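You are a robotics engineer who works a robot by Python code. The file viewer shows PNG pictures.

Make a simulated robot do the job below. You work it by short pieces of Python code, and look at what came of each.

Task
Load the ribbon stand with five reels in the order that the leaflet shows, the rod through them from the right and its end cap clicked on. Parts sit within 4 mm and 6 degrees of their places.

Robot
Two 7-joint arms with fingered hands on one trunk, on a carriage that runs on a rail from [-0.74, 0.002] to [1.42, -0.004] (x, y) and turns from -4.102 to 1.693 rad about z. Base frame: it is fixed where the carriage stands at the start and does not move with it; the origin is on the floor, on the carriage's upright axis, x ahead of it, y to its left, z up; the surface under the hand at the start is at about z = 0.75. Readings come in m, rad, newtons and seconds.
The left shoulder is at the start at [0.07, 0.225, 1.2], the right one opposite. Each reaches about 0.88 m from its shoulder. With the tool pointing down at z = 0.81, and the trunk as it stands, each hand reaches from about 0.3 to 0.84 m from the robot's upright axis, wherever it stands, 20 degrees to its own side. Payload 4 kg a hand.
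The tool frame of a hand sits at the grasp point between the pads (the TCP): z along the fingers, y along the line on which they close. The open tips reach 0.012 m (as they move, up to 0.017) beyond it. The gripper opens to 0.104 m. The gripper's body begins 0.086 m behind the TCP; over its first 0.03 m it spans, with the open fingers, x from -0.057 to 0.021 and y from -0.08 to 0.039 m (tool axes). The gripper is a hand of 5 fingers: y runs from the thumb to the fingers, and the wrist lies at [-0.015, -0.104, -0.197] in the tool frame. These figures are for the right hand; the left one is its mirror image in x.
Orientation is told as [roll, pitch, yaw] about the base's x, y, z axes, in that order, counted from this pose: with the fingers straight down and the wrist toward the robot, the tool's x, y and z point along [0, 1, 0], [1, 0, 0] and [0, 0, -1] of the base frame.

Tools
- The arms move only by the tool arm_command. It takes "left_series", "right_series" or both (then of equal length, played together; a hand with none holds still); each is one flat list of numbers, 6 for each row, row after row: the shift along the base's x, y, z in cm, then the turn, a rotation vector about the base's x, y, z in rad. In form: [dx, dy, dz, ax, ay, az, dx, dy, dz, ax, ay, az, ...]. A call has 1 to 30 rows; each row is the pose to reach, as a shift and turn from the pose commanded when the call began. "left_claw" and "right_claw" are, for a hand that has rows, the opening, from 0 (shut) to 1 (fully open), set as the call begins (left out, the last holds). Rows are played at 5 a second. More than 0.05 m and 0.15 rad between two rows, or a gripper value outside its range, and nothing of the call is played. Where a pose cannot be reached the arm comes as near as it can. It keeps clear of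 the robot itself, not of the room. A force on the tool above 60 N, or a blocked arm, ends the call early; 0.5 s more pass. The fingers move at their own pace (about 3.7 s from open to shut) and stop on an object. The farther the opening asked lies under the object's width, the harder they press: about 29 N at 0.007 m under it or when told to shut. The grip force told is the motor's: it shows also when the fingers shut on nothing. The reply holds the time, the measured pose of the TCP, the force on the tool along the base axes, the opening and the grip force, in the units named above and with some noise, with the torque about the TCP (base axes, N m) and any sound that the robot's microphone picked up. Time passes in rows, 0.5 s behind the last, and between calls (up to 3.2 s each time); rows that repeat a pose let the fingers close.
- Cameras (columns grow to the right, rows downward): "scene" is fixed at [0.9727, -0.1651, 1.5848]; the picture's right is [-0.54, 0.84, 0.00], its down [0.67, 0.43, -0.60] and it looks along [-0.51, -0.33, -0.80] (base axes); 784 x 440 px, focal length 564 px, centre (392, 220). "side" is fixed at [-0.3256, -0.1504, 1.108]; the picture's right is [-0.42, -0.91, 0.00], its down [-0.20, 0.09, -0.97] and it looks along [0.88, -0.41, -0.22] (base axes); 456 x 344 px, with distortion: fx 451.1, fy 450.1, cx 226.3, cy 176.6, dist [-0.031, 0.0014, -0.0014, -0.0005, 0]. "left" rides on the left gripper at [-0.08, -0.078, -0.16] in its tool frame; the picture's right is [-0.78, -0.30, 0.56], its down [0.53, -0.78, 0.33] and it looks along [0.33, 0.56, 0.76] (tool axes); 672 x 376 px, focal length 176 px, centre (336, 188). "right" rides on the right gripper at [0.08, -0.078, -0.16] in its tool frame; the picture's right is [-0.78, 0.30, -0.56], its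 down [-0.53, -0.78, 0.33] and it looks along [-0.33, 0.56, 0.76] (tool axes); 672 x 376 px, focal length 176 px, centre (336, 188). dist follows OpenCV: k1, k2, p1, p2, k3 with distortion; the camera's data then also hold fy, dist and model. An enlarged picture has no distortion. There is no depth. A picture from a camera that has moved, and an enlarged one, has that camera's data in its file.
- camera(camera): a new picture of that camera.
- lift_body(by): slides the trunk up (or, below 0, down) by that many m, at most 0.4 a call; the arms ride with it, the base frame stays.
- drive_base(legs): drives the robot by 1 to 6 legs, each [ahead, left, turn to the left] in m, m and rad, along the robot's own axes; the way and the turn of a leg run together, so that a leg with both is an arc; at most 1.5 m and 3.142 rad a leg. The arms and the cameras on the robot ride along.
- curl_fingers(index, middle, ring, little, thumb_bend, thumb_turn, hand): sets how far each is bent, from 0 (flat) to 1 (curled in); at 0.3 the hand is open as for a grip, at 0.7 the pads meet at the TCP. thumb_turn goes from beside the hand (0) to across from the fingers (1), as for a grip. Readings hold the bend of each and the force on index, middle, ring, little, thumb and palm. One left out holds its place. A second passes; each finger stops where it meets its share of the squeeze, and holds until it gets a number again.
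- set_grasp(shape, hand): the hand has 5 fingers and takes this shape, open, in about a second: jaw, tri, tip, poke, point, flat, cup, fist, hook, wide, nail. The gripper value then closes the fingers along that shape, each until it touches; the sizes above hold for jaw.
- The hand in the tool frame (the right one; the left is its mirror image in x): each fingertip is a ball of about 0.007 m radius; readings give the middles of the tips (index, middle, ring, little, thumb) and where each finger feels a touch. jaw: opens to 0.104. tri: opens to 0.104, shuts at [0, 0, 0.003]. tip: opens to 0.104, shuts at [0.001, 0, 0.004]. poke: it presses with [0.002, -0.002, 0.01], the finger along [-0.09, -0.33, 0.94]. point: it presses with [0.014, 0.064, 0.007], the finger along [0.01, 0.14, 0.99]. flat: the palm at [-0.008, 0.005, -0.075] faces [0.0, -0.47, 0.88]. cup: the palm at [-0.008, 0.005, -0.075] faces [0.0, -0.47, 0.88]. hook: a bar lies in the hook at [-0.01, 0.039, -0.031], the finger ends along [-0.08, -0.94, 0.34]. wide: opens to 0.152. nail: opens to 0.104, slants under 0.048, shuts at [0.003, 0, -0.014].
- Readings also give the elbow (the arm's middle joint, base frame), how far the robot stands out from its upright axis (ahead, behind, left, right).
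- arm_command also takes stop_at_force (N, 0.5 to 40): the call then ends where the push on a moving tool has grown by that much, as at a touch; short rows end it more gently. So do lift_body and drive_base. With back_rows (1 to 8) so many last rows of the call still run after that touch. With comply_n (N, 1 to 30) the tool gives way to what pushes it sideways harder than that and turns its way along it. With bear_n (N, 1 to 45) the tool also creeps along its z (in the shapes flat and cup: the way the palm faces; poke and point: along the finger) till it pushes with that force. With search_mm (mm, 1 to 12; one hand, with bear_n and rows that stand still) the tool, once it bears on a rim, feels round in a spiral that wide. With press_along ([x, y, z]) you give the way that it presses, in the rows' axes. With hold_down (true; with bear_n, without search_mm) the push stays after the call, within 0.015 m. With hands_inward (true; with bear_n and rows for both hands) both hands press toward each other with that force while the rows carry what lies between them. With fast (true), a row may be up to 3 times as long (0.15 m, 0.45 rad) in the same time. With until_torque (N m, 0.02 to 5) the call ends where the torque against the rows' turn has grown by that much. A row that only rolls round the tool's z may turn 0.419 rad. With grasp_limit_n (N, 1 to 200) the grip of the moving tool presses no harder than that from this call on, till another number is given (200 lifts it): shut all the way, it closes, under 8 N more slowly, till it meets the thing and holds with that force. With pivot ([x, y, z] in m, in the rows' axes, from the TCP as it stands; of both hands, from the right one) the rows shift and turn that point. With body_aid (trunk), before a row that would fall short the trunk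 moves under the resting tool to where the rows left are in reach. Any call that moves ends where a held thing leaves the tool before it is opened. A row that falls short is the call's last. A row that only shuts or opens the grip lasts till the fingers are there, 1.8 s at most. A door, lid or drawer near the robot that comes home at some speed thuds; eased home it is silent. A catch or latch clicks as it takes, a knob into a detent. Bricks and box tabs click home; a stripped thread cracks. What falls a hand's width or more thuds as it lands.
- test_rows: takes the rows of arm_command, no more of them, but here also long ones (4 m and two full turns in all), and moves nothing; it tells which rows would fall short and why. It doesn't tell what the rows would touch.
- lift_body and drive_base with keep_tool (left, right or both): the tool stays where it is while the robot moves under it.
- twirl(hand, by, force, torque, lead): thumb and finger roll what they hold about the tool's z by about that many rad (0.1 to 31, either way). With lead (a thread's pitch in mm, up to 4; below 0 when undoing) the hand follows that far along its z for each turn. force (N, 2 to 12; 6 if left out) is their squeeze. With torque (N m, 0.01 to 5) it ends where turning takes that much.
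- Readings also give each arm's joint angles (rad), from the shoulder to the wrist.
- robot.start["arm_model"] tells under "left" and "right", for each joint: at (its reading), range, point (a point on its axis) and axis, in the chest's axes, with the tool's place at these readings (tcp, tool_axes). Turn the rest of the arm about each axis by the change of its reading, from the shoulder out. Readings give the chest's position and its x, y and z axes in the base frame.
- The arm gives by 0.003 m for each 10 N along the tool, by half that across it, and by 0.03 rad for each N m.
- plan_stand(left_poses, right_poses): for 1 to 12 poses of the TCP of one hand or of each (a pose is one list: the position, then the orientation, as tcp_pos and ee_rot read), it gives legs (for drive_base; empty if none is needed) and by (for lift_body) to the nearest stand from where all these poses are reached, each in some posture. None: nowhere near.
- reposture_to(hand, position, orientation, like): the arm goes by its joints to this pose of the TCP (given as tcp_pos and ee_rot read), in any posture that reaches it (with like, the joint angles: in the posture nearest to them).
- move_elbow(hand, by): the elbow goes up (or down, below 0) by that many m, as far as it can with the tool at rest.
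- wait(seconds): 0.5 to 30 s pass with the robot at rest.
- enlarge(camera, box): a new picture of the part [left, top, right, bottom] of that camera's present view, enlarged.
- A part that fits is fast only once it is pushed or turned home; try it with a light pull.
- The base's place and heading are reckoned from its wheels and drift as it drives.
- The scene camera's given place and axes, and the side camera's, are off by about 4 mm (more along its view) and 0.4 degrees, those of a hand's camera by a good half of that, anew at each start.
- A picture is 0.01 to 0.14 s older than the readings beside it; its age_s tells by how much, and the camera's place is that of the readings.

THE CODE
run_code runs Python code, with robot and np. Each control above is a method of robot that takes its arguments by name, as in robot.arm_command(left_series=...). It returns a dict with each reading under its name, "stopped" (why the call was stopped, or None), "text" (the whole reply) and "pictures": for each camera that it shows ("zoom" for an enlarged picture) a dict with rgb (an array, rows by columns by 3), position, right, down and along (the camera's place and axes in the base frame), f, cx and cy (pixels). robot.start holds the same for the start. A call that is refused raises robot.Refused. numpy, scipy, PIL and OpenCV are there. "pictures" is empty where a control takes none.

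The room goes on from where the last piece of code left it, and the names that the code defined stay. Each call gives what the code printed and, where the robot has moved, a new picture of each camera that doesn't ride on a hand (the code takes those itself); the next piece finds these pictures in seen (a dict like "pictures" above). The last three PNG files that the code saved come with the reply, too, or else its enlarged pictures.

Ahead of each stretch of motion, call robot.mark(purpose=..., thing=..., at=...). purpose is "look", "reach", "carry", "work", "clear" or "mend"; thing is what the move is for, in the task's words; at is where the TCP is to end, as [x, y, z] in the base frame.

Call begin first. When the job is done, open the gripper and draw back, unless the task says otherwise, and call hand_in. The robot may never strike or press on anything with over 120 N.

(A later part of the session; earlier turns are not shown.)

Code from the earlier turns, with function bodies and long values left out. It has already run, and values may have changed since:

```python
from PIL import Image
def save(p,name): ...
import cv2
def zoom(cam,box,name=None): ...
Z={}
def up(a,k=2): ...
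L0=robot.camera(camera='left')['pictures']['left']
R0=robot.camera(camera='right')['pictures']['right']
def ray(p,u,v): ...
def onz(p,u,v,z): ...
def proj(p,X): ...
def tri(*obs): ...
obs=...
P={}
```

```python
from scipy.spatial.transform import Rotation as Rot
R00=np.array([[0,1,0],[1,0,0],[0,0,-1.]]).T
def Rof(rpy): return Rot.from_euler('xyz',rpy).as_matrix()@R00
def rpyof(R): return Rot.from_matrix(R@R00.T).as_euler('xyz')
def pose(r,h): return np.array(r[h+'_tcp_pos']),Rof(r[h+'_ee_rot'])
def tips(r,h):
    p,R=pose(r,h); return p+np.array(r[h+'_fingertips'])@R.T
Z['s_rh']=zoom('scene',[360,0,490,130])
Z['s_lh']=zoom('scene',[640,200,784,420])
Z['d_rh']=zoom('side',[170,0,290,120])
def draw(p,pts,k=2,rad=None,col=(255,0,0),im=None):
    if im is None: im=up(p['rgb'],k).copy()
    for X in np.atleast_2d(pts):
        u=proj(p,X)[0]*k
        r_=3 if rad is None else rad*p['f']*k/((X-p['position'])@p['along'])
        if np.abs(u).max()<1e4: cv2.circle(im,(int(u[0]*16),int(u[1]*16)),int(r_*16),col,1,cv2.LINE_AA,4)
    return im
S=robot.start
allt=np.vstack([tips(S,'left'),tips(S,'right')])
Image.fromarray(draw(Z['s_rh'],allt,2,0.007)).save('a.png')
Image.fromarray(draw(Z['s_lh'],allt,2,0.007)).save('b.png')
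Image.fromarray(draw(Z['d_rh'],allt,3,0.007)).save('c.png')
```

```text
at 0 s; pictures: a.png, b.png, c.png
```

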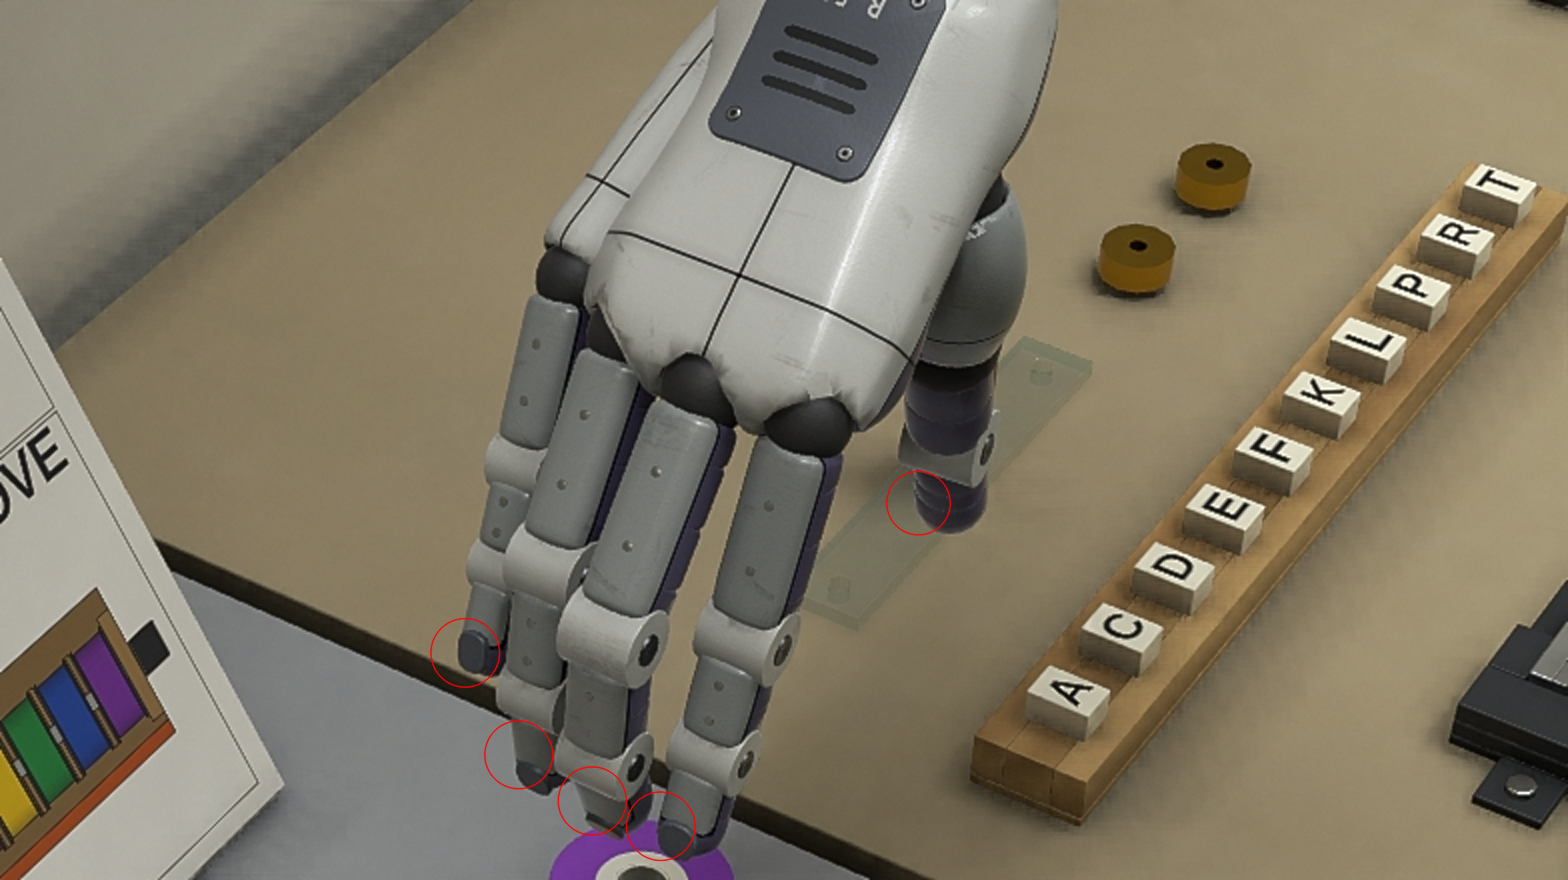

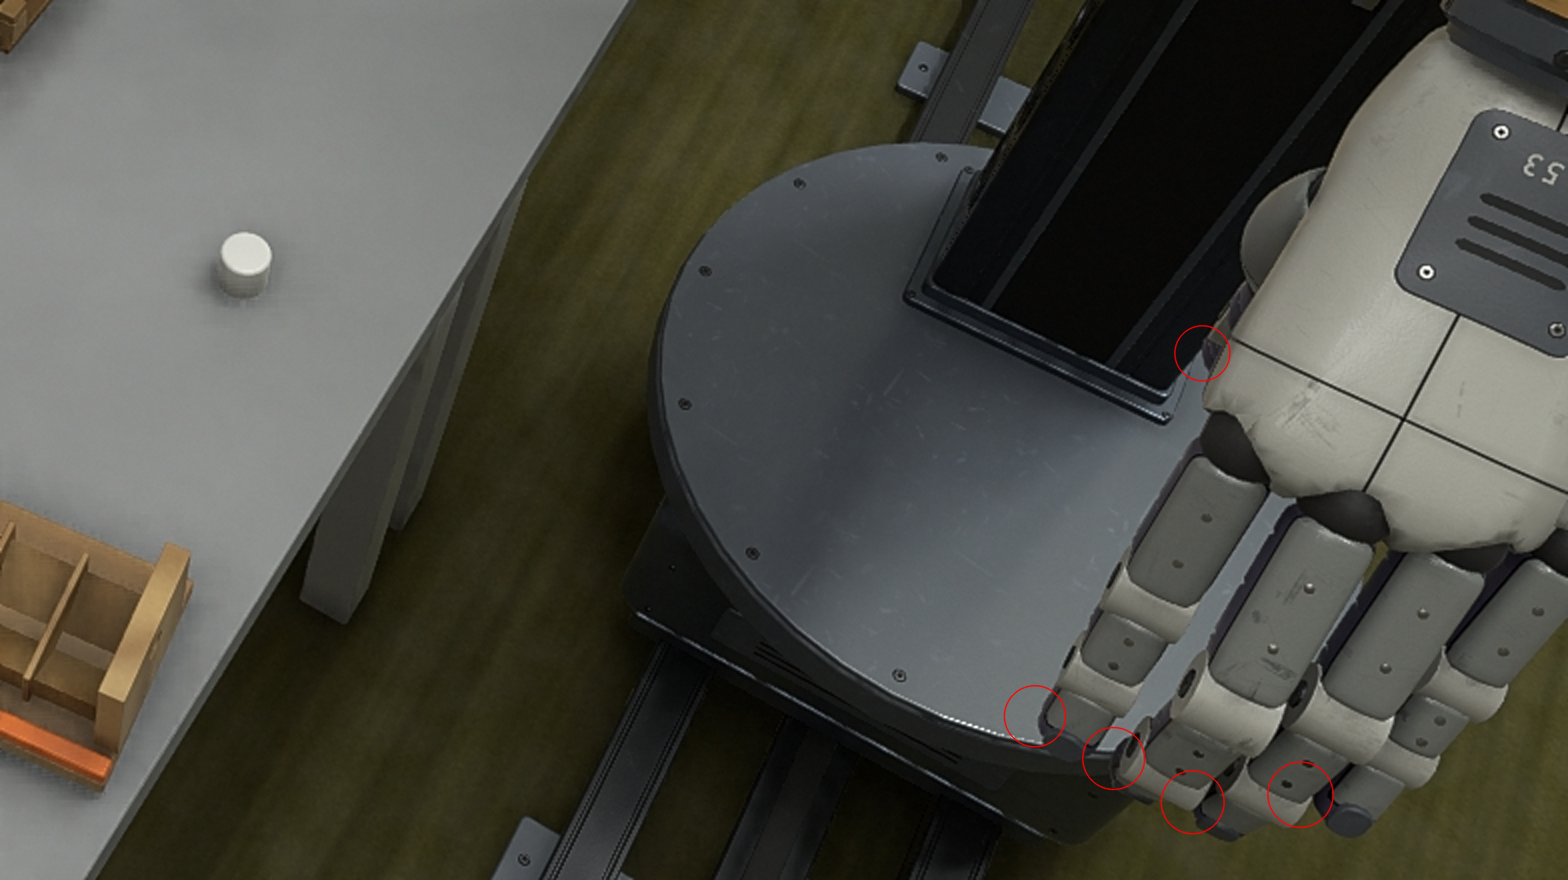

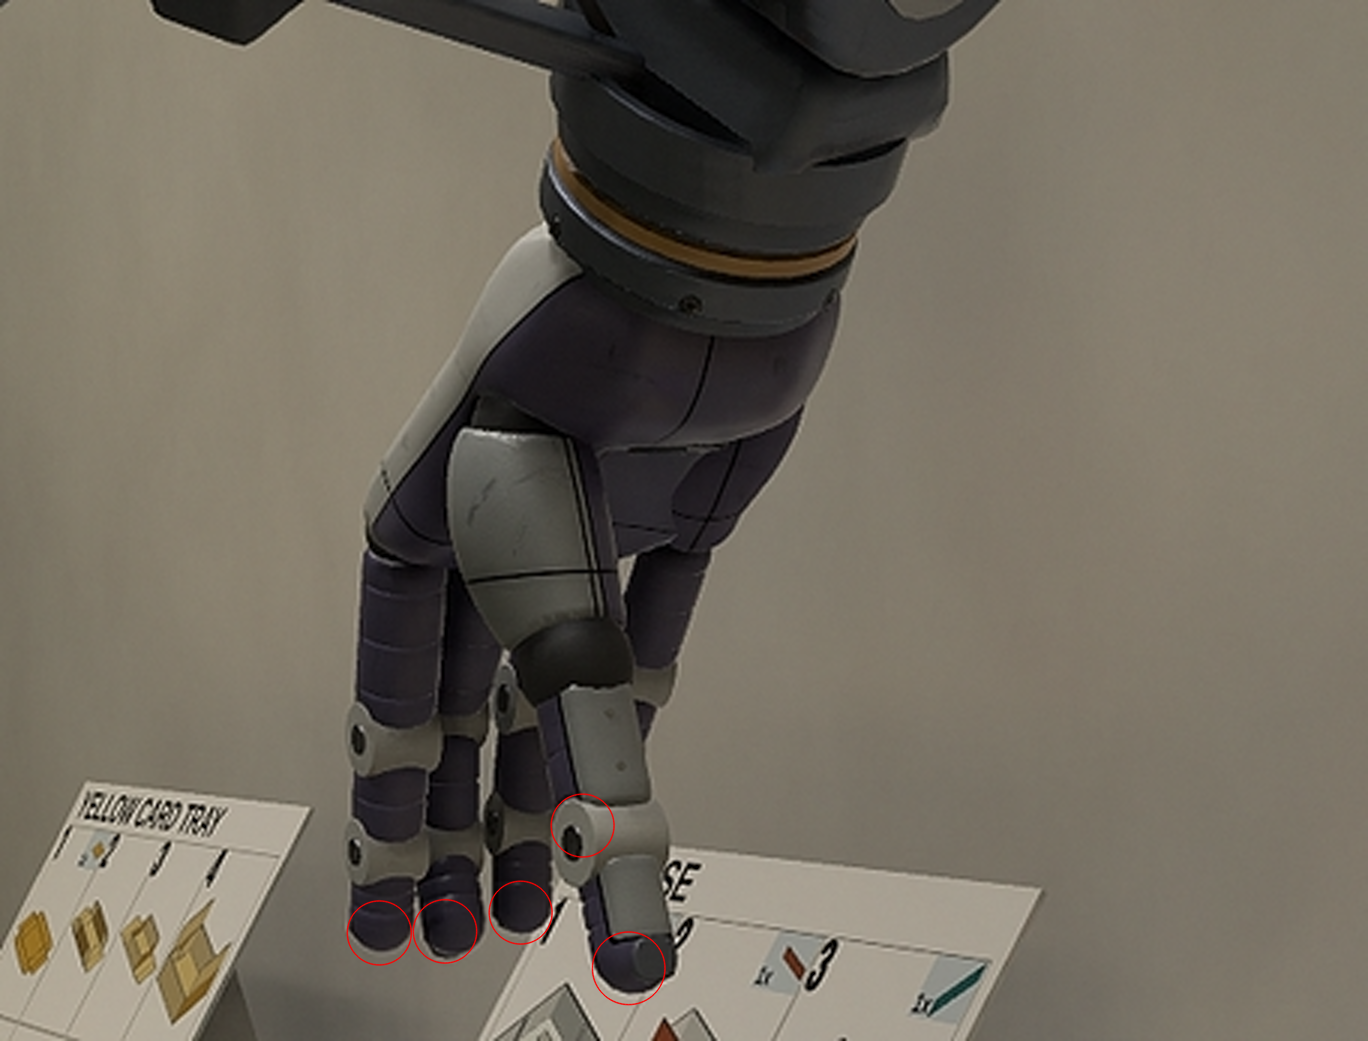

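```python
Z['r_stand']=zoom('right',[230,112,370,225])
Z['r_rod']=zoom('right',[230,225,370,376])
Z['l_stand']=zoom('left',[478,72,672,200])
Image.fromarray(up(Z['r_stand']['rgb'])).save('a.png')
Image.fromarray(up(Z['r_rod']['rgb'])).save('b.png')
Image.fromarray(up(Z['l_stand']['rgb'])).save('c.png')
for k in ['r_stand','r_rod','l_stand']: print({a:b for a,b in Z[k].items() if a!='rgb'})
print({a:b for a,b in R0.items() if a!='rgb'})
r=robot.camera(camera='right');print(r.keys(), r['text'])
```

```text
{'position': array([ 0.3388, -0.3845,  1.2075]), 'right': array([ 0.2955, -0.7759,  0.5574]), 'down': array([-0.7769, -0.5347, -0.3324]), 'along': array([ 0.5559, -0.3347, -0.7608]), 'f': 586.1, 'cx': 455.8, 'cy': 252.9, 'age_s': 0.019}
{'position': array([ 0.3388, -0.3845,  1.2075]), 'right': array([ 0.2955, -0.7759,  0.5574]), 'down': array([-0.7769, -0.5347, -0.3324]), 'along': array([ 0.5559, -0.3347, -0.7608]), 'f': 438.6, 'cx': 425.6, 'cy': -92.1, 'age_s': 0.019}
{'position': array([ 0.5452, -0.1464,  1.2459]), 'right': array([-0.2974, -0.7762, -0.556 ]), 'down': array([-0.7771,  0.5351, -0.3312]), 'along': array([ 0.5546,  0.3337, -0.7623]), 'f': 517.4, 'cx': -315.0, 'cy': 340.8, 'age_s': 0.033}
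{'position': array([ 0.3388, -0.3845,  1.2075]), 'right': array([ 0.2955, -0.7759,  0.5574]), 'down': array([-0.7769, -0.5347, -0.3324]), 'along': array([ 0.5559, -0.3347, -0.7608]), 'f': 176.1, 'cx': 336.0, 'cy': 188.0, 'age_s': 0.019}
dict_keys(['stopped', 'text', 'taken', 'pictures']) taken
at 0 s; pictures: a.png, b.png, c.png
```

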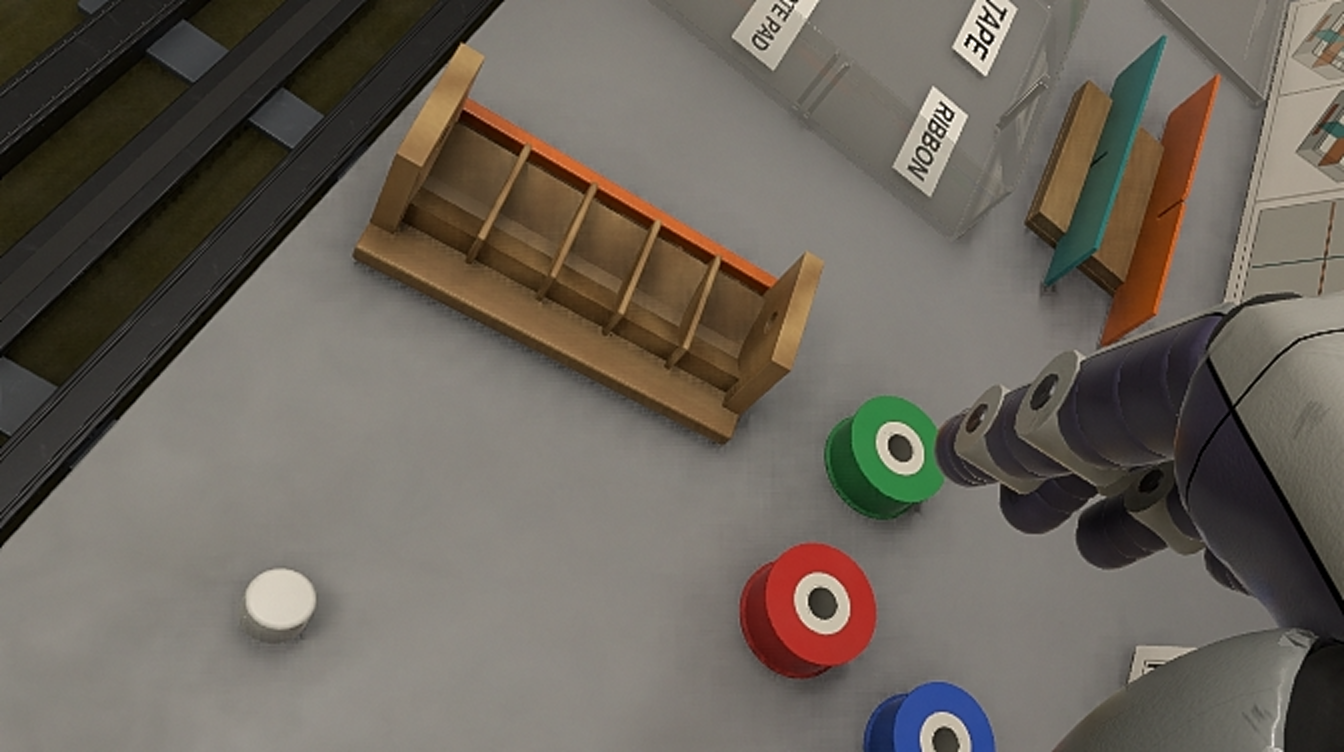

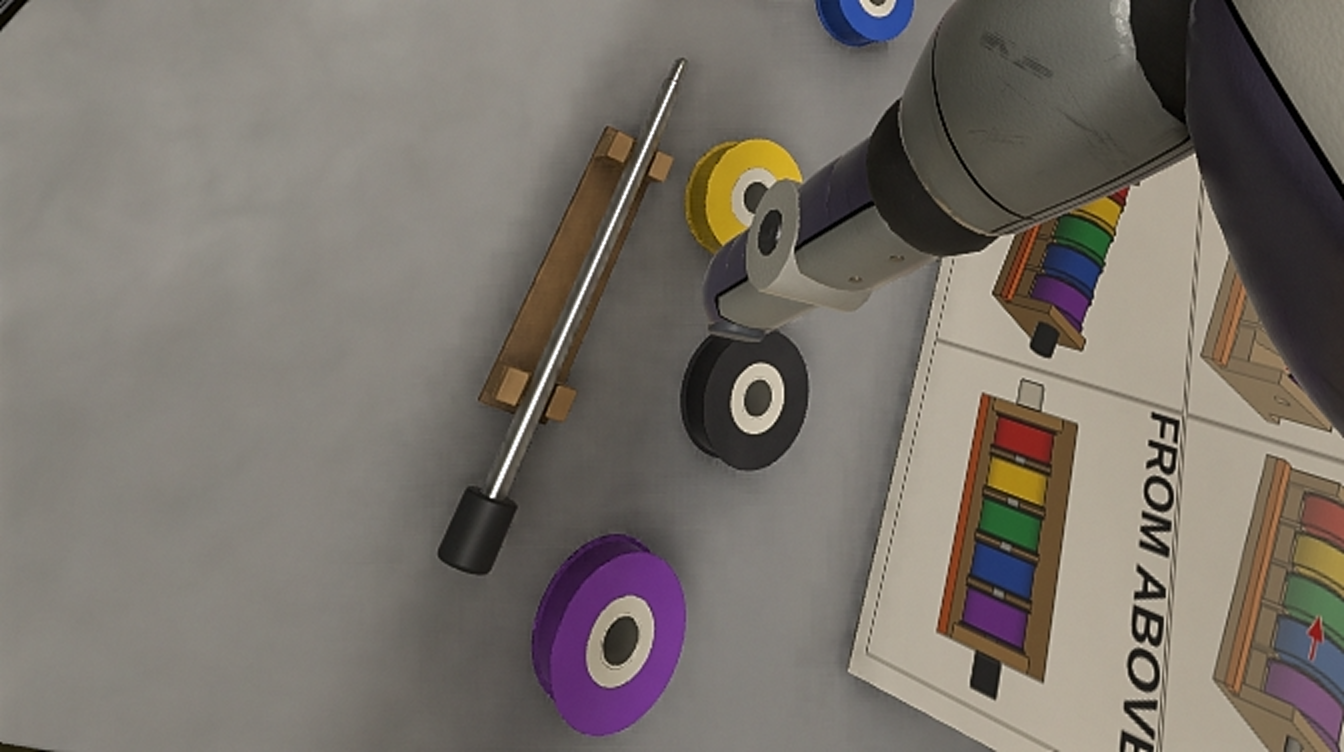

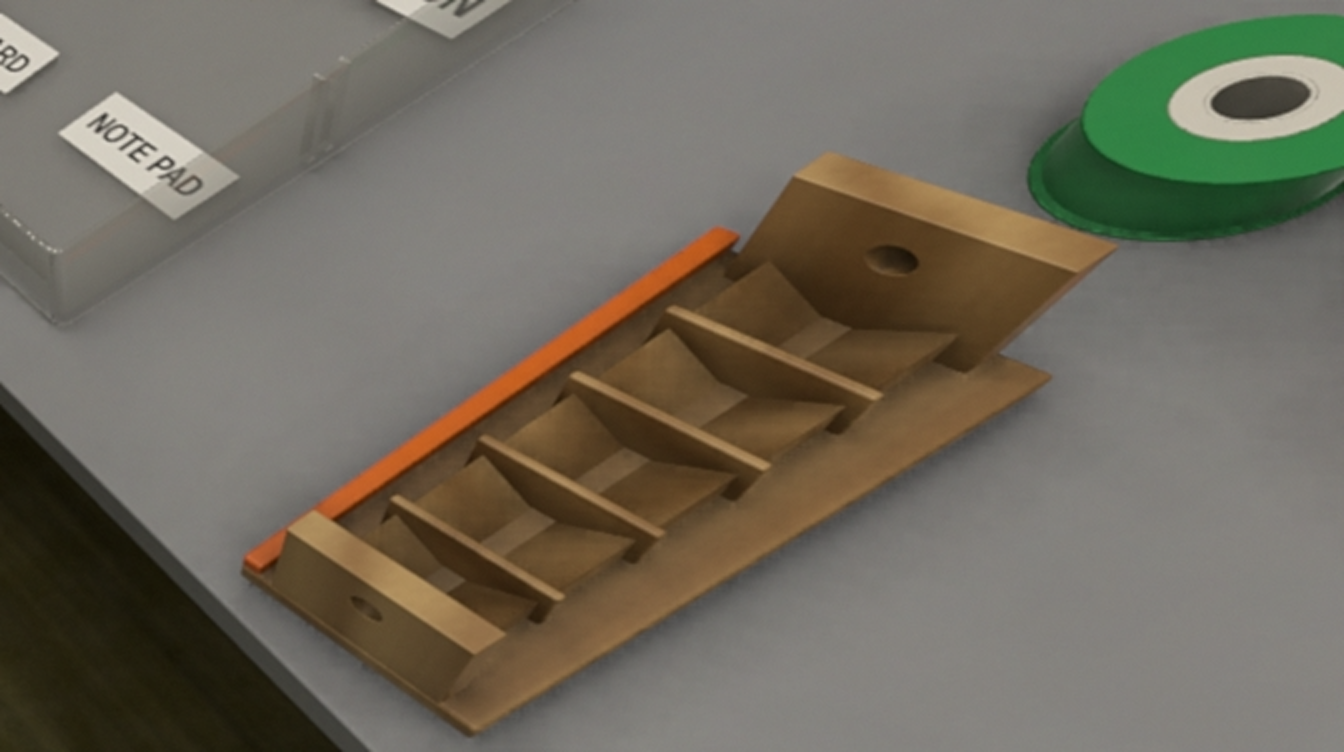

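```python
from scipy.optimize import least_squares
for k,p in Z.items(): p['cam']={'s':'scene','d':'side','r':'right','l':'left'}[k[0]]; p['shot']=0
R0['cam']='right';L0['cam']='left';R0['shot']=0;L0['shot']=0
for k in obs: obs[k]=obs[k][:2]
def add(name,key,u,v,s=2): obs.setdefault(name,[]).append((Z[key],u/s,v/s))
for n,u,v in [('green',900,448),('red',822.5,603),('blue',945,741),('cap',280.5,598),('Rof',463,42),('Rif',485,55),('Rob',396,153),('Rib',419,167),('Lif',806,251),('Lof',824,262),('Lib',771,360),('Lob',789,370),('Lhole',770,321),('d1f',717,256),('d2f',657,221),('d3f',594,184),('d4f',528,145)]: add(n,'r_stand',u,v)
for n,u,v in [('black',758,398),('purple',621,641),('tip',683,62)]: add(n,'r_rod',u,v)
for n,u,v in [('green',1260,97.5),('Lof',829,151),('Lif',794,176),('Lob',1118,247),('Lib',1079,274),('Lhole',892,260),('Rhole',366,608),('Rif',315,510),('Rof',288,528),('Rib',505,634),('Rob',475,655),('d1f',671,309),('d1b',879,397),('d2f',575,374),('d2b',768,467),('d3f',484,437),('d3b',662,535),('d4f',396,497),('d4b',562,599)]: add(n,'l_stand',u,v)
add('iPIP','s_rh',783,650);add('iPIP','d_rh',358,741,3);add('iPIP','r_stand',1046,390)
add('iDIP','s_rh',745,766);add('iDIP','d_rh',355,853,3);add('iDIP','r_stand',978,417)
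add('tIP','s_rh',986,451);add('tIP','d_rh',571,843,3);add('tIP','r_rod',769,233)
add('leafR','s_rh',283,787);add('leafR','r_rod',848,670)
add('np1','d_stand',314,284,3);add('np1','l_stand',58,133)
add('np2','d_stand',463,269,3);add('np2','l_stand',116,92)
add('np3','d_stand',552,375,3);add('np3','l_stand',239,177);add('np3','r_stand',774,70)
add('np4','d_stand',394,393,3);add('np4','l_stand',175,220);add('np4','r_stand',731,37)
nomR=np.array([[0.006,0.059,0.003],[-0.011,0.059,0.004],[-0.028,0.06,0],[-0.043,0.057,-0.019],[0,-0.06,0.002]])
pr,Rr=pose(S,'right');pl,Rl=pose(S,'left')
pr=np.array([0.4172,-0.4654,1.0491]);Rr=R00;pl=np.array([0.6216,-0.065,1.0883]);Rl=R00
tr=pr+(0.5*nomR+0.5*np.array(S['right_fingertips']))@Rr.T; tl=pl+(0.5*nomR*[-1,1,1]+0.5*np.array(S['left_fingertips']))@Rl.T
known=[(Z['s_rh'],951/2,499/2,tr[4],.001),(Z['s_rh'],695/2,824/2,tr[0],.0012),(Z['d_rh'],379/3,920/3,tr[0],.001),(Z['d_rh'],448/3,925/3,tr[1],.001),(Z['d_rh'],522/3,905/3,tr[2],.001),(Z['d_rh'],632/3,957/3,tr[4],.001),
(Z['r_stand'],1034/2,500/2,tr[1],.0012),(Z['r_stand'],1110/2,535/2,tr[2],.0012),(Z['r_stand'],970/2,452/2,tr[0],.0012),(Z['s_lh'],1072/2,722/2,tl[0],.0015),(Z['s_lh'],1347/2,795/2,tl[3],.0015)]
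CAMS=['scene','side','right','left']
CORR={c:np.zeros(6) for c in CAMS}; SHOT={}
def fix(p,c=None,s=None):
    c=CORR[p['cam']] if c is None else c
    if s is None: s=SHOT.get((p['cam'],p.get('shot')),np.zeros(6))
    c=c+s
    M=np.array([p['right'],p['down'],p['along']]).T
    M2=M@Rot.from_rotvec(c[3:]).as_matrix()
    q=dict(p);q['position']=np.array(p['position'])+M@c[:3];q['right'],q['down'],q['along']=M2.T
    return q
def BA(verbose=True):
    global CORR,SHOT,P
    names=[k for k in obs if len(obs[k])>1]
    pics={id(o[0]):o[0] for k in names for o in obs[k]}; pics.update({id(o[0]):o[0] for o in known})
    shots=sorted({(p['cam'],p['shot']) for p in pics.values() if p['cam'] in('left','right')})
    X0=np.array([tri(*[(fix(p),u,v) for p,u,v in obs[k]])[0] for k in names])
    ns=len(shots)
    def unp(x):
        return dict(zip(CAMS,x[:24].reshape(4,6))),dict(zip(shots,x[24:24+6*ns].reshape(-1,6))),dict(zip(names,x[24+6*ns:].reshape(-1,3)))
    def res(x,lab=None):
        C,Sh,X=unp(x);out=[]
        F={i:fix(p,C[p['cam']],Sh.get((p['cam'],p['shot']),np.zeros(6))) for i,p in pics.items()}
        def e(p,u,v,Y):
            q=F[id(p)];return (proj(q,Y)[0]-[u,v])*((Y-q['position'])@q['along'])/q['f']
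        for k in names:
            for p,u,v in obs[k]:
                d=e(p,u,v,X[k]);out+=list(d/0.0004)
                if lab is not None: lab.append((k,p['cam'],d*1000))
        for p,u,v,Y,s in known:
            d=e(p,u,v,Y);out+=list(d/s)
            if lab is not None: lab.append(('known',p['cam'],d*1000))
        for c in CAMS:
            k=1 if c in('scene','side') else 0.55
            out+=list(C[c]/(k*np.array([.003,.003,.005,.005,.005,.005])))
        for s in shots: out+=list(Sh[s]/np.array([.0005]*3+[.001]*3))
        for grp in (['green','red','blue','yellow','black','purple'],['Lob','Lib','Lif','Lof','Rib','Rob','Rof','Rif']):
            z=np.array([X[k][2] for k in grp]);out+=list((z-z.mean())/0.0002)
        return np.array(out)
    s=least_squares(res,np.r_[np.zeros(24+6*ns),X0.ravel()],loss='soft_l1',f_scale=2,x_scale=0.001)
    CORR,SHOT,P=unp(s.x);lab=[];res(s.x,lab)
    cov=np.linalg.inv(s.jac.T@s.jac);sd=unp(np.sqrt(np.diag(cov)))[2]
    if verbose:
        print('cost',s.cost,len(s.fun));print(CORR,SHOT)
        for k in names: print(k,P[k],sd[k]*1000)
        for l in lab:
            if np.linalg.norm(l[2])>0.8: print(l)
BA()
```

```text
cost 34.646728297034244 296
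{'scene': array([-0.0077,  0.0019,  0.0045,  0.0032,  0.0016, -0.0002]), 'side': array([-0.0002, -0.0001,  0.0029, -0.0013, -0.0011, -0.0014]), 'right': array([-0.0017, -0.0016,  0.0022,  0.0004, -0.0003,  0.002 ]), 'left': array([-0.0012,  0.0009, -0.0014, -0.0015, -0.0023, -0.0027])} {('left', 0): array([-0.0001,  0.0001, -0.    , -0.0002, -0.0003, -0.0003]), ('right', 0): array([-0.0001, -0.0001,  0.0001,  0.0001, -0.    ,  0.0002])}
green [ 0.6794 -0.5548  0.7761] [0.8567 0.74   0.8239]
red [ 0.5833 -0.548   0.7761] [0.7982 0.6962 0.8214]
blue [ 0.5564 -0.6283  0.7762] [0.8445 0.8102 0.8292]
yellow [ 0.4235 -0.5971  0.7762] [0.8522 0.7799 0.8239]
black [ 0.3447 -0.6324  0.7761] [0.8516 0.8291 0.828 ]
purple [ 0.2523 -0.6052  0.7761] [0.9272 0.8369 0.8266]
cap [ 0.4761 -0.3661  0.7691] [0.7398 0.5802 0.8442]
Lob [ 0.6513 -0.4797  0.8116] [0.7785 0.6395 0.7494]
Lib [ 0.65   -0.4704  0.8117] [0.7752 0.6297 0.7491]
Lif [ 0.7133 -0.462   0.8117] [0.8406 0.6643 0.7555]
Lof [ 0.7145 -0.4716  0.8117] [0.8462 0.6753 0.7557]
Rib [ 0.6297 -0.3188  0.8116] [0.758  0.5769 0.7495]
Rob [ 0.6284 -0.3096  0.8116] [0.7585 0.577  0.7488]
Rof [ 0.6918 -0.3012  0.8117] [0.8266 0.6153 0.7551]
Rif [ 0.6929 -0.3106  0.8117] [0.8248 0.6111 0.7549]
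Lhole [ 0.6817 -0.466   0.7942] [0.8171 0.6546 0.8307]
Rhole [ 0.6598 -0.305   0.7939] [0.8185 0.6178 0.8643]
d1b [ 0.6505 -0.4403  0.7836] [0.796  0.6402 0.8524]
d1f [ 0.7048 -0.4328  0.7832] [0.8499 0.6606 0.8631]
d2b [ 0.6463 -0.4096  0.7834] [0.7893 0.6222 0.8504]
d2f [ 0.7007 -0.4021  0.7832] [0.8422 0.6436 0.8568]
d3b [ 0.6421 -0.3787  0.7833] [0.7865 0.6096 0.8502]
d3f [ 0.6965 -0.3714  0.7833] [0.8397 0.6318 0.8569]
d4b [ 0.6378 -0.348   0.7833] [0.7865 0.6062 0.8507]
d4f [ 0.6925 -0.3407  0.7832] [0.836  0.6267 0.8524]
tip [ 0.4668 -0.5327  0.7738] [0.7697 0.686  0.8777]
iPIP [ 0.4608 -0.4496  1.0856] [0.6602 0.4719 0.4915]
iDIP [ 0.4698 -0.4518  1.0615] [0.6511 0.4688 0.4884]
tIP [ 0.3636 -0.4556  1.0682] [0.6788 0.5036 0.523 ]
leafR [ 0.2573 -0.7353  0.7543] [1.1133 1.3168 1.4466]
np1 [ 0.9428 -0.3842  0.7534] [1.7024 0.9819 1.1971]
np2 [ 0.9433 -0.413   0.7527] [1.6961 1.0153 1.1995]
np3 [ 0.8623 -0.4117  0.7534] [1.3003 0.8416 1.0632]
np4 [ 0.8614 -0.3834  0.7537] [1.305  0.8304 1.0675]
('np4', 'side', array([ 0.9209, -0.0479]))
('known', 'right', array([-0.5765, -0.9187]))
at 0 s; pictures: none, as the robot has not moved
```

```python
F={k:fix(p) for k,p in Z.items()}
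SC=dict(S['pictures']['scene'],cam='scene');SD=dict(S['pictures']['side'],cam='side')
fsc,fsd=fix(SC),fix(SD)
def circ(c,a,r,n=48):
    a=np.array(a,float);a/=np.linalg.norm(a);e=np.cross(a,[0.3,0.5,0.81]);e/=np.linalg.norm(e);f=np.cross(a,e)
    t=np.linspace(0,2*np.pi,n,endpoint=False);return np.array(c)+r*(np.outer(np.cos(t),e)+np.outer(np.sin(t),f))
def dots(p,sets,k=2,col=(0,255,255),im=None):
    if im is None: im=up(p['rgb'],k).copy()
    for s in sets:
        for u in proj(p,s)*k:
            if np.abs(u).max()<1e4: cv2.circle(im,(int((u[0]-.5)*16),int((u[1]-.5)*16)),14,col,-1,cv2.LINE_AA,4)
    return im
ez=np.array([0,0,1.])
hb=tri((F['d_rod'],724/2,567/2),(F['r_rod'],464/2,556/2));print('head back',hb)
hf=tri((F['s_rod'],507,74),(F['r_rod'],492/2,502/2));print('head front',hf)
ra=P['tip']-hb[0];print(np.linalg.norm(ra));ra/=np.linalg.norm(ra);print(ra)
sets=[]
for k in ['green','red','blue','yellow','black','purple']:
    sets+=[circ(P[k],ez,0.027),circ(P[k],ez,0.007,16),circ(P[k]-[0,0,0.026],ez,0.027)]
sets+=[circ(P['cap'],ez,0.011),circ(P['cap']-[0,0,.02],ez,0.011)]
sets+=[circ(hb[0],ra,0.01),circ(hf[0],ra,0.01),circ(hf[0],ra,0.0045,16),circ(P['tip']-ra*0.015,ra,0.0045,16),circ(P['tip'],ra,0.003,16)]
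Image.fromarray(np.vstack([dots(F['s_rod'],sets),dots(F['s_cap'],sets)])).save('a.png')
Image.fromarray(np.hstack([dots(F['d_rod'],sets),dots(F['d_cap'],sets)])).save('b.png')
Z['r_rod2']=dict(zoom('right',[245,230,315,345]),cam='right',shot=0);F['r_rod2']=fix(Z['r_rod2'])
Image.fromarray(np.vstack([dots(F['r_rod2'],sets),up(Z['r_rod2']['rgb'])])).save('c.png')
print('leaflet bottom',onz(fsc,213,252,.752),onz(fsc,352,116,.752))
print('leaflet top',tri((fsc,95,106),(fsd,317,108)))
print('table edge',onz(fsc,558,182,.75),onz(fsc,402,439,.75),onz(fsc,322,80,.75),onz(fsc,22,298,.75))
print('letters',onz(fsc,462,113,.765),onz(fsc,532,27,.765),'bobbins',onz(fsc,477,38,.76))
print('box',onz(F['l_stand'],58/2,322/2,.75),onz(F['r_stand'],955/2,240/2,.75))
```

```text
head back (array([ 0.2635, -0.5318,  0.7724]), [np.float64(0.0007493677966949129), np.float64(0.0007493677966949276)])
head front (array([ 0.2811, -0.533 ,  0.7718]), [np.float64(3.710332425281075e-05), np.float64(3.7103324252824895e-05)])
0.2033913986864942
[ 1.     -0.0044  0.0067]
leaflet bottom [ 0.6747 -0.7397  0.752 ] [ 0.2535 -0.7354  0.752 ]
leaflet top (array([ 0.674 , -0.8858,  1.0172]), [np.float64(0.0013738174790732089), np.float64(0.001373817479073173)])
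table edge [ 0.1888 -0.29    0.75  ] [ 0.7659 -0.2883  0.75  ] [ 0.1903 -0.8636  0.75  ] [ 0.9148 -0.9448  0.75  ]
letters [ 0.1308 -0.5353  0.765 ] [-0.2369 -0.5384  0.765 ] bobbins [-0.1302 -0.6342  0.76  ]
box [ 0.852  -0.3239  0.75  ] [ 0.8502 -0.5488  0.75  ]
at 0 s; pictures: a.png, b.png, c.png
```

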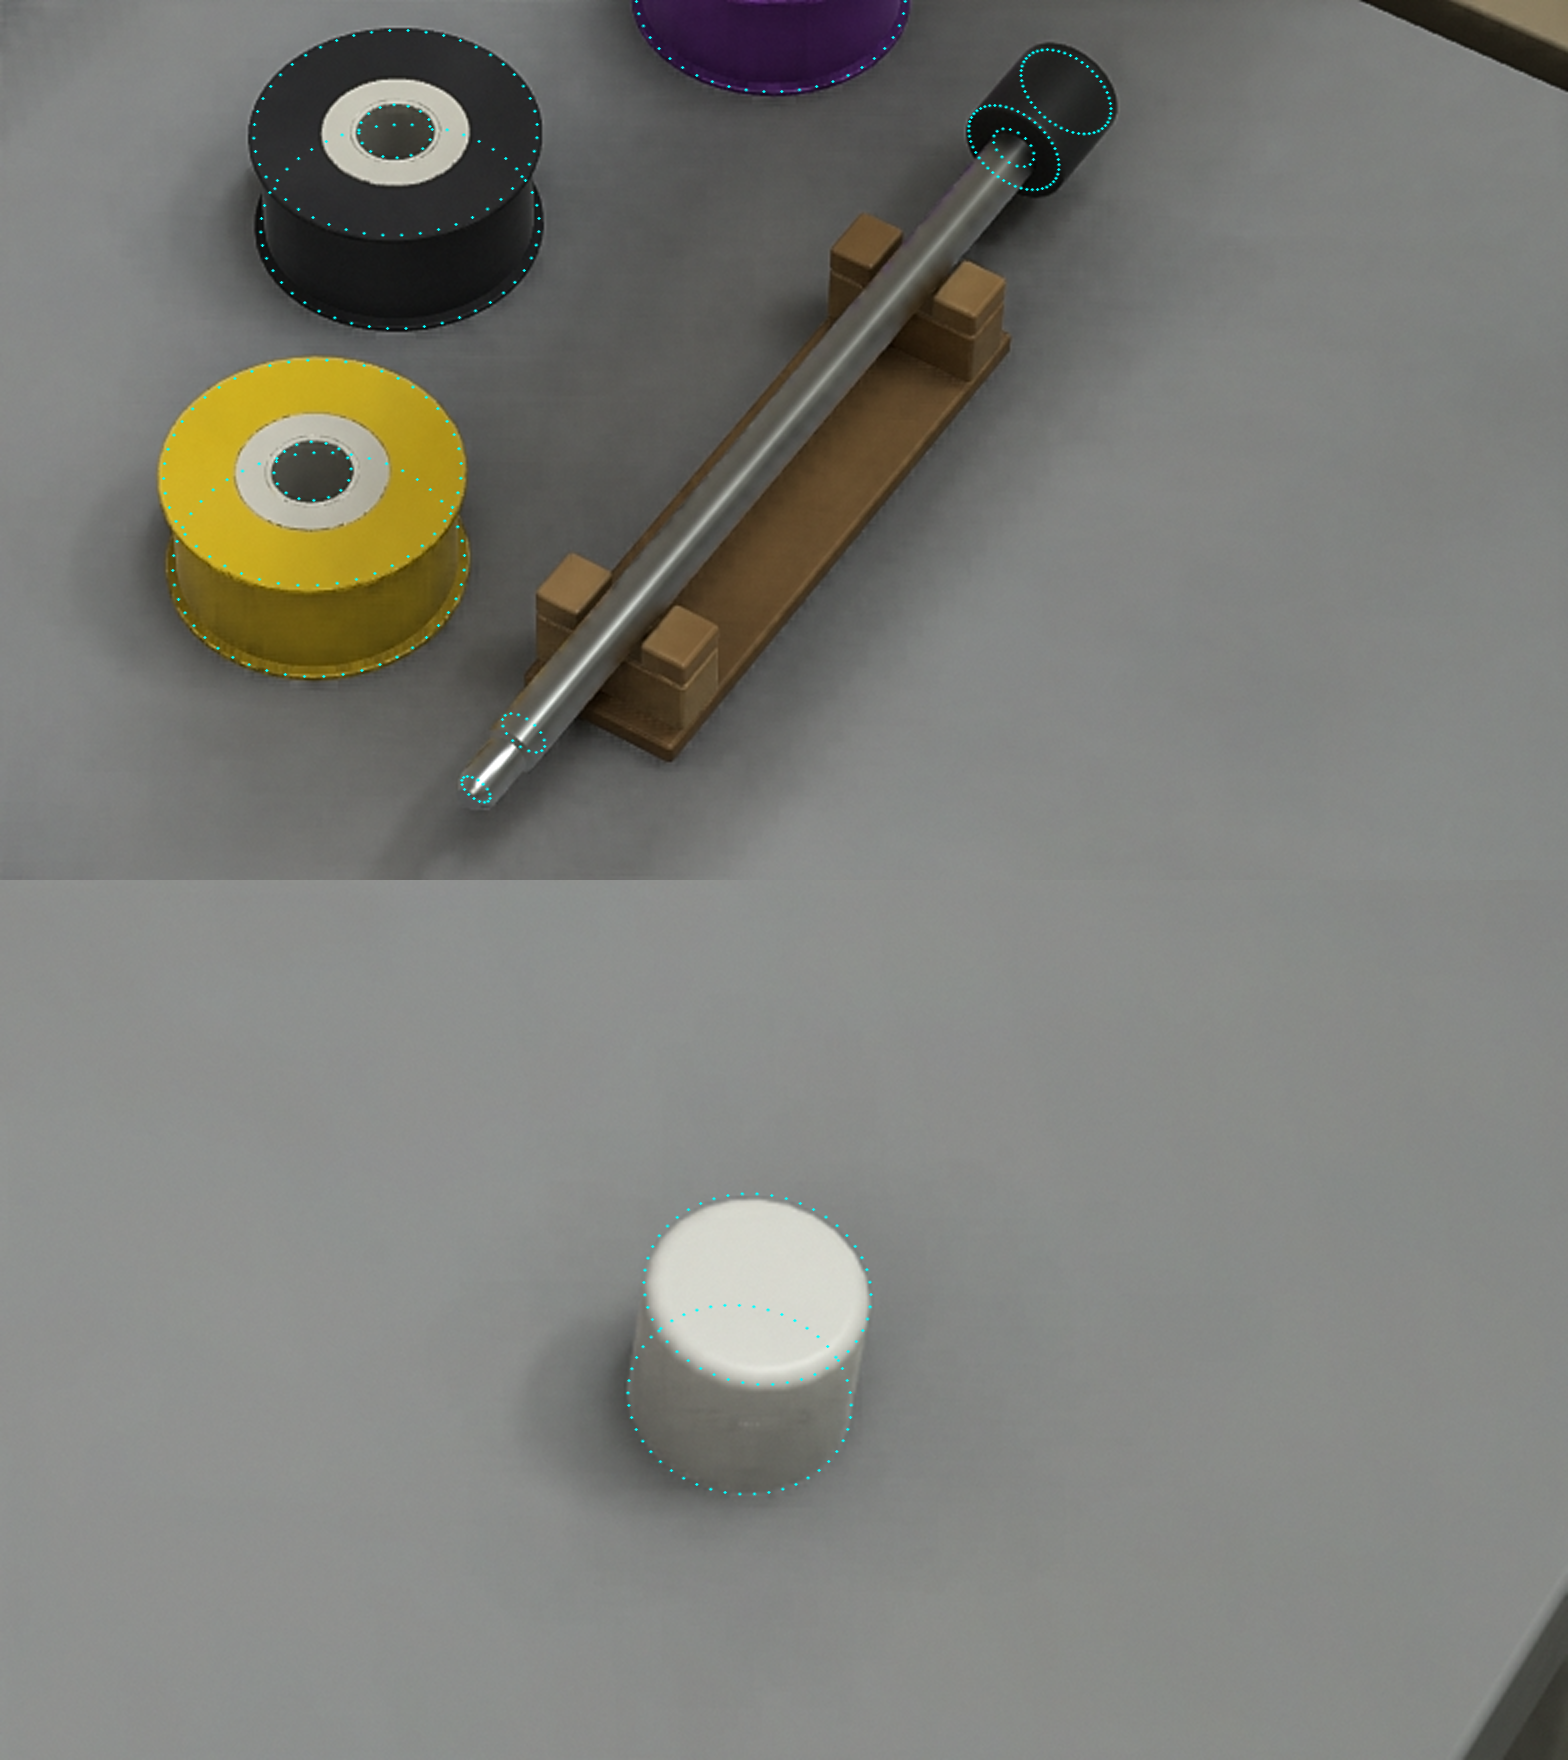

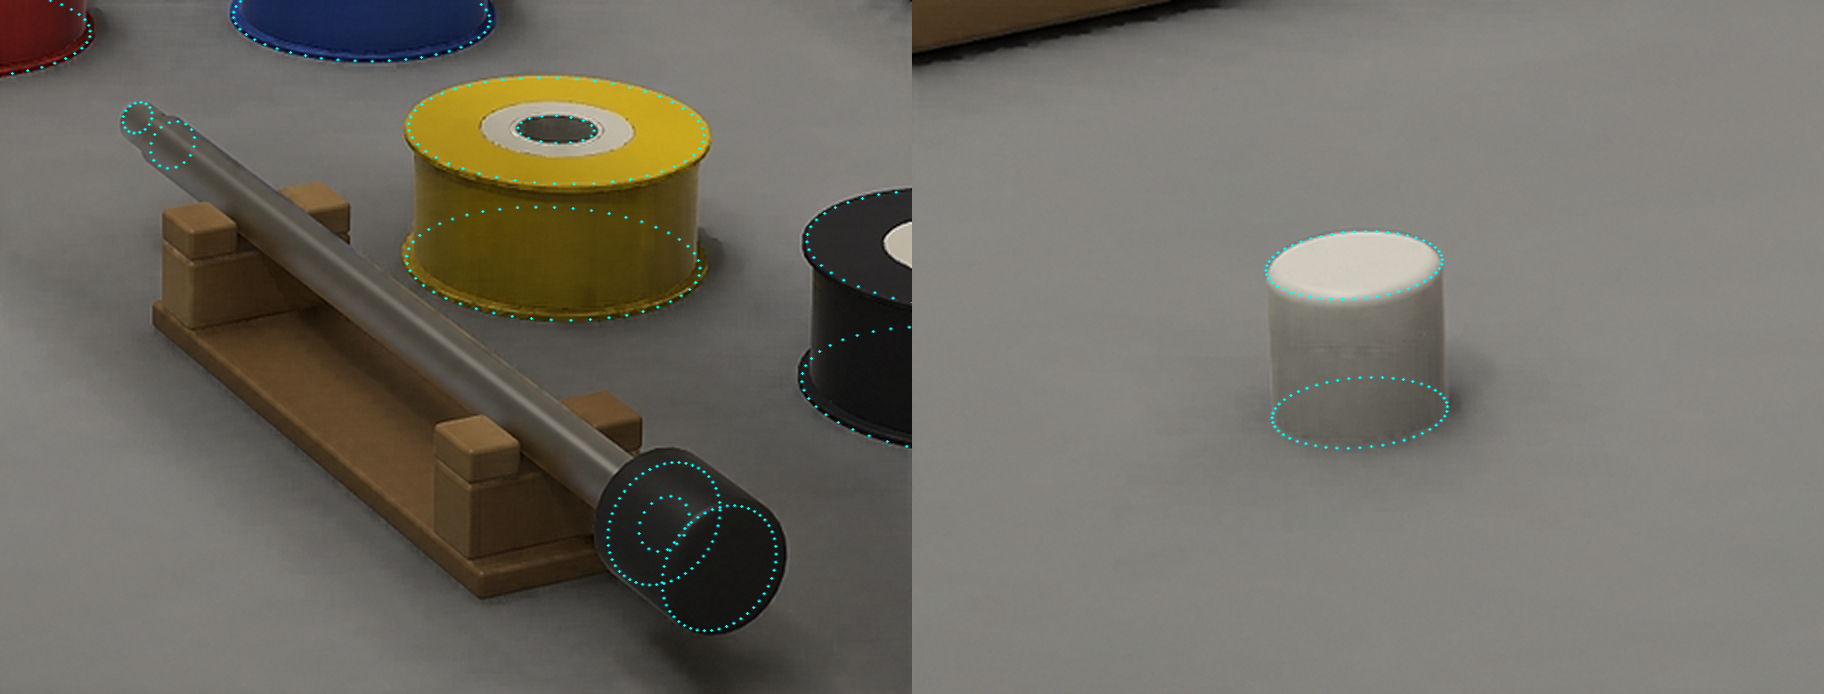

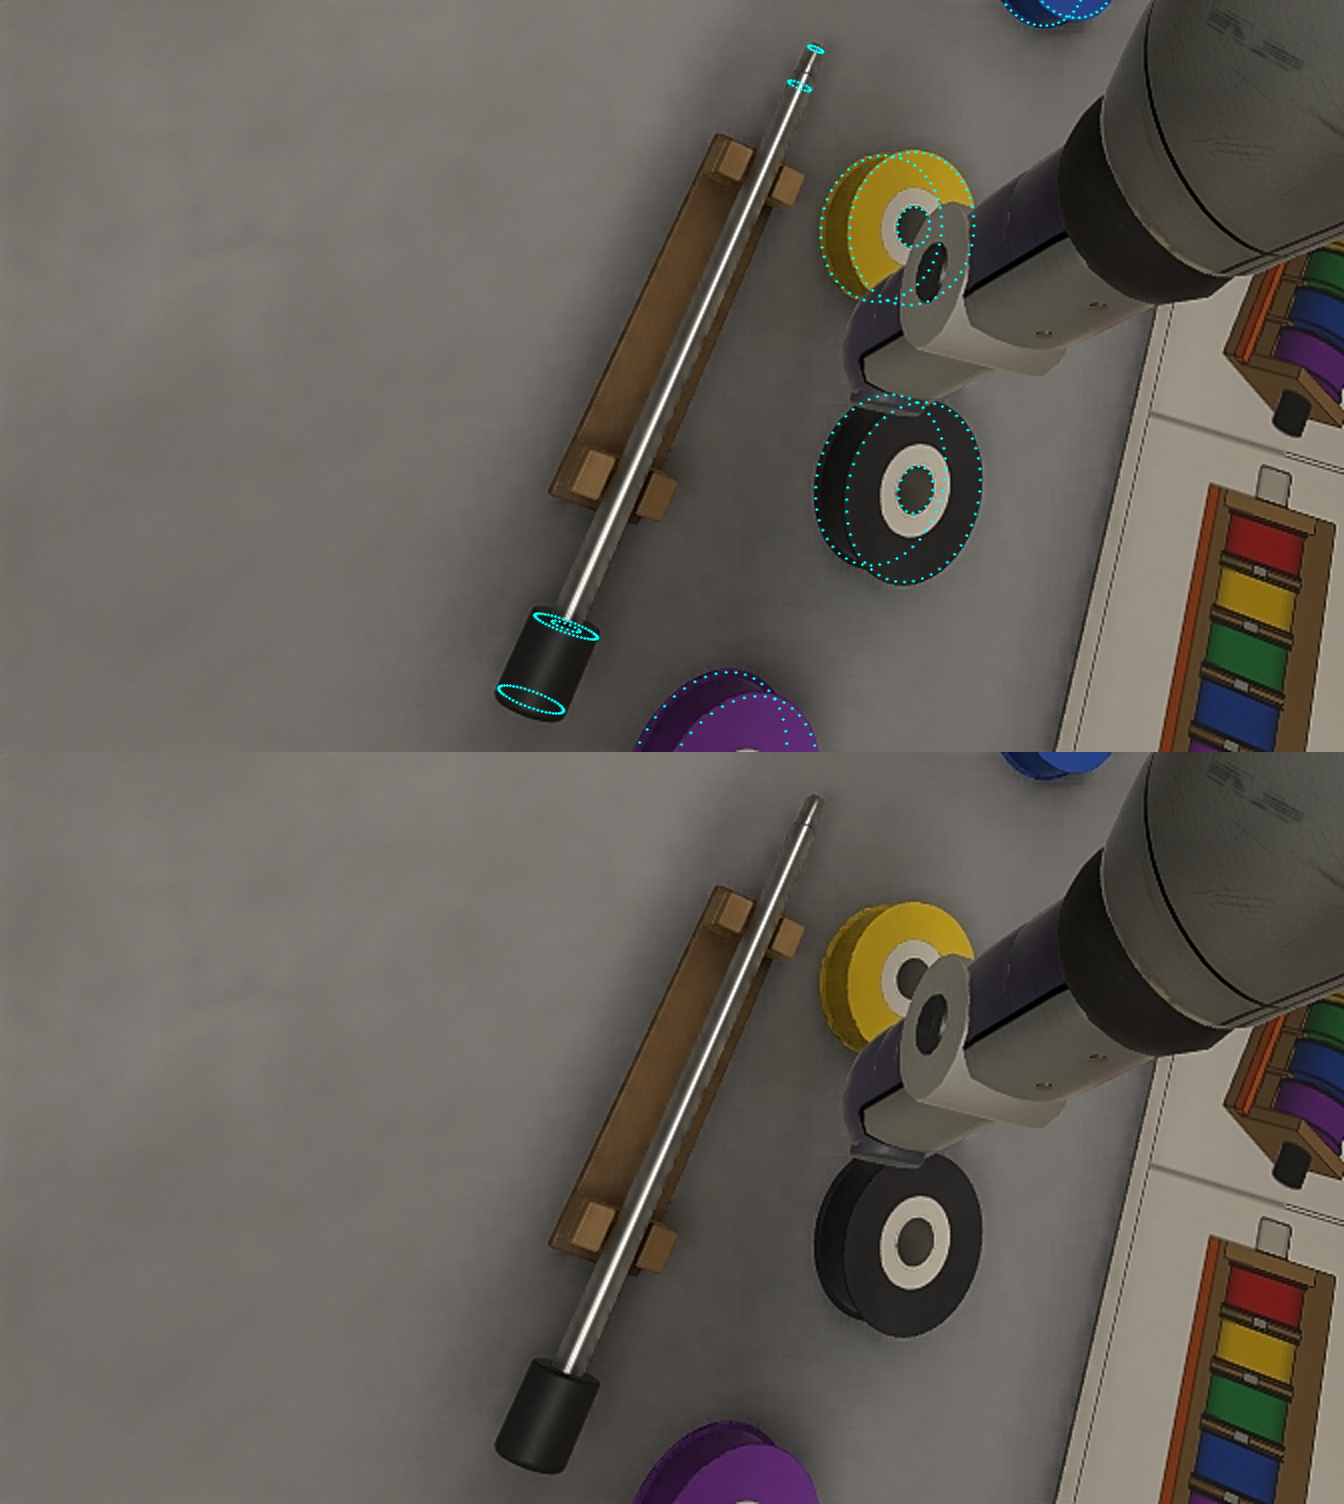

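```python
robot.mark(purpose='reach',thing='purple reel',at=[0.252,-0.605,0.77])
r=robot.set_grasp(shape='tip',hand='right');LAST=r
print(r['text'])
def zz(cam,box,shot=None):
    p=dict(zoom(cam,box),cam=cam,shot=shot);return p
Z['s_rh2']=zz('scene',[360,0,490,130],0);Z['d_rh2']=zz('side',[170,0,290,120],0);Z['r_h2']=zz('right',[280,130,500,310],0)
t=tips(r,'right')
Image.fromarray(draw(fix(Z['s_rh2']),t,2,0.007)).save('a.png')
Image.fromarray(draw(fix(Z['d_rh2']),t,3,0.007)).save('b.png')
Image.fromarray(draw(fix(Z['r_h2']),t,2,0.007)).save('c.png')
```

```text
time: 0.9
left_tcp_pos: [0.6221, -0.0648, 1.0885]
left_ee_rot: [0.0, 0.001, 0.001]
left_force: [-0.1, 0.3, 0.0]
left_moment: [-0.04, 0.0, -0.01]
left_width: 0.1035
left_grip_force: 0.0
left_shape: jaw
left_bend: [0.3, 0.3, 0.3, 0.3, 0.3, 0.97]
left_finger forces: [0.1, 0.0, 0.1, 0.0, 0.0, 0.0]
left_fingertips: [[-0.0066, 0.0576, 0.0037], [0.0113, 0.0582, 0.003], [0.0283, 0.0604, 0.0001], [0.0424, 0.0573, -0.0188], [-0.0002, -0.059, 0.0024]]
left_joint angles: [1.182, -0.14, -0.723, 1.395, 0.264, -1.881, 0.78]
left_elbow: [0.3855, 0.1641, 1.0895]
right_tcp_pos: [0.417, -0.4658, 1.0487]
right_ee_rot: [0.001, 0.001, 0.001]
right_force: [-0.2, 0.5, -0.1]
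right_moment: [0.03, 0.04, 0.03]
right_width: 0.1031
right_grip_force: 0.1
right_shape: tip
right_bend: [0.31, 0.9, 0.92, 0.92, 0.3, 0.97]
right_finger forces: [0.0, 0.0, 0.1, 0.0, 0.0, 0.0]
right_fingertips: [[0.0013, 0.0586, 0.0028], [-0.0086, -0.0024, -0.0428], [-0.0245, -0.0078, -0.0507], [-0.0371, -0.0078, -0.0561], [-0.0003, -0.0593, 0.0025]]
right_joint angles: [-0.04, 2.56, -0.649, 2.129, 0.291, 0.152, 2.012]
right_elbow: [0.0938, -0.4207, 1.4764]
trunk travel left (down, up): [-0.695, 0.245]
robot x, y, heading: [-0.003, -0.0019, -0.002]
stands out: [1.64, 0.961, 0.287, 0.531]
chest position: [-0.0005, -0.0001, 1.1998]
chest axes: [[1.0, 0.0, 0.0], [0.0, 1.0, 0.0], [0.0, 0.0, 1.0]]
at 1 s; pictures: scene, side, a.png, b.png, c.png
```

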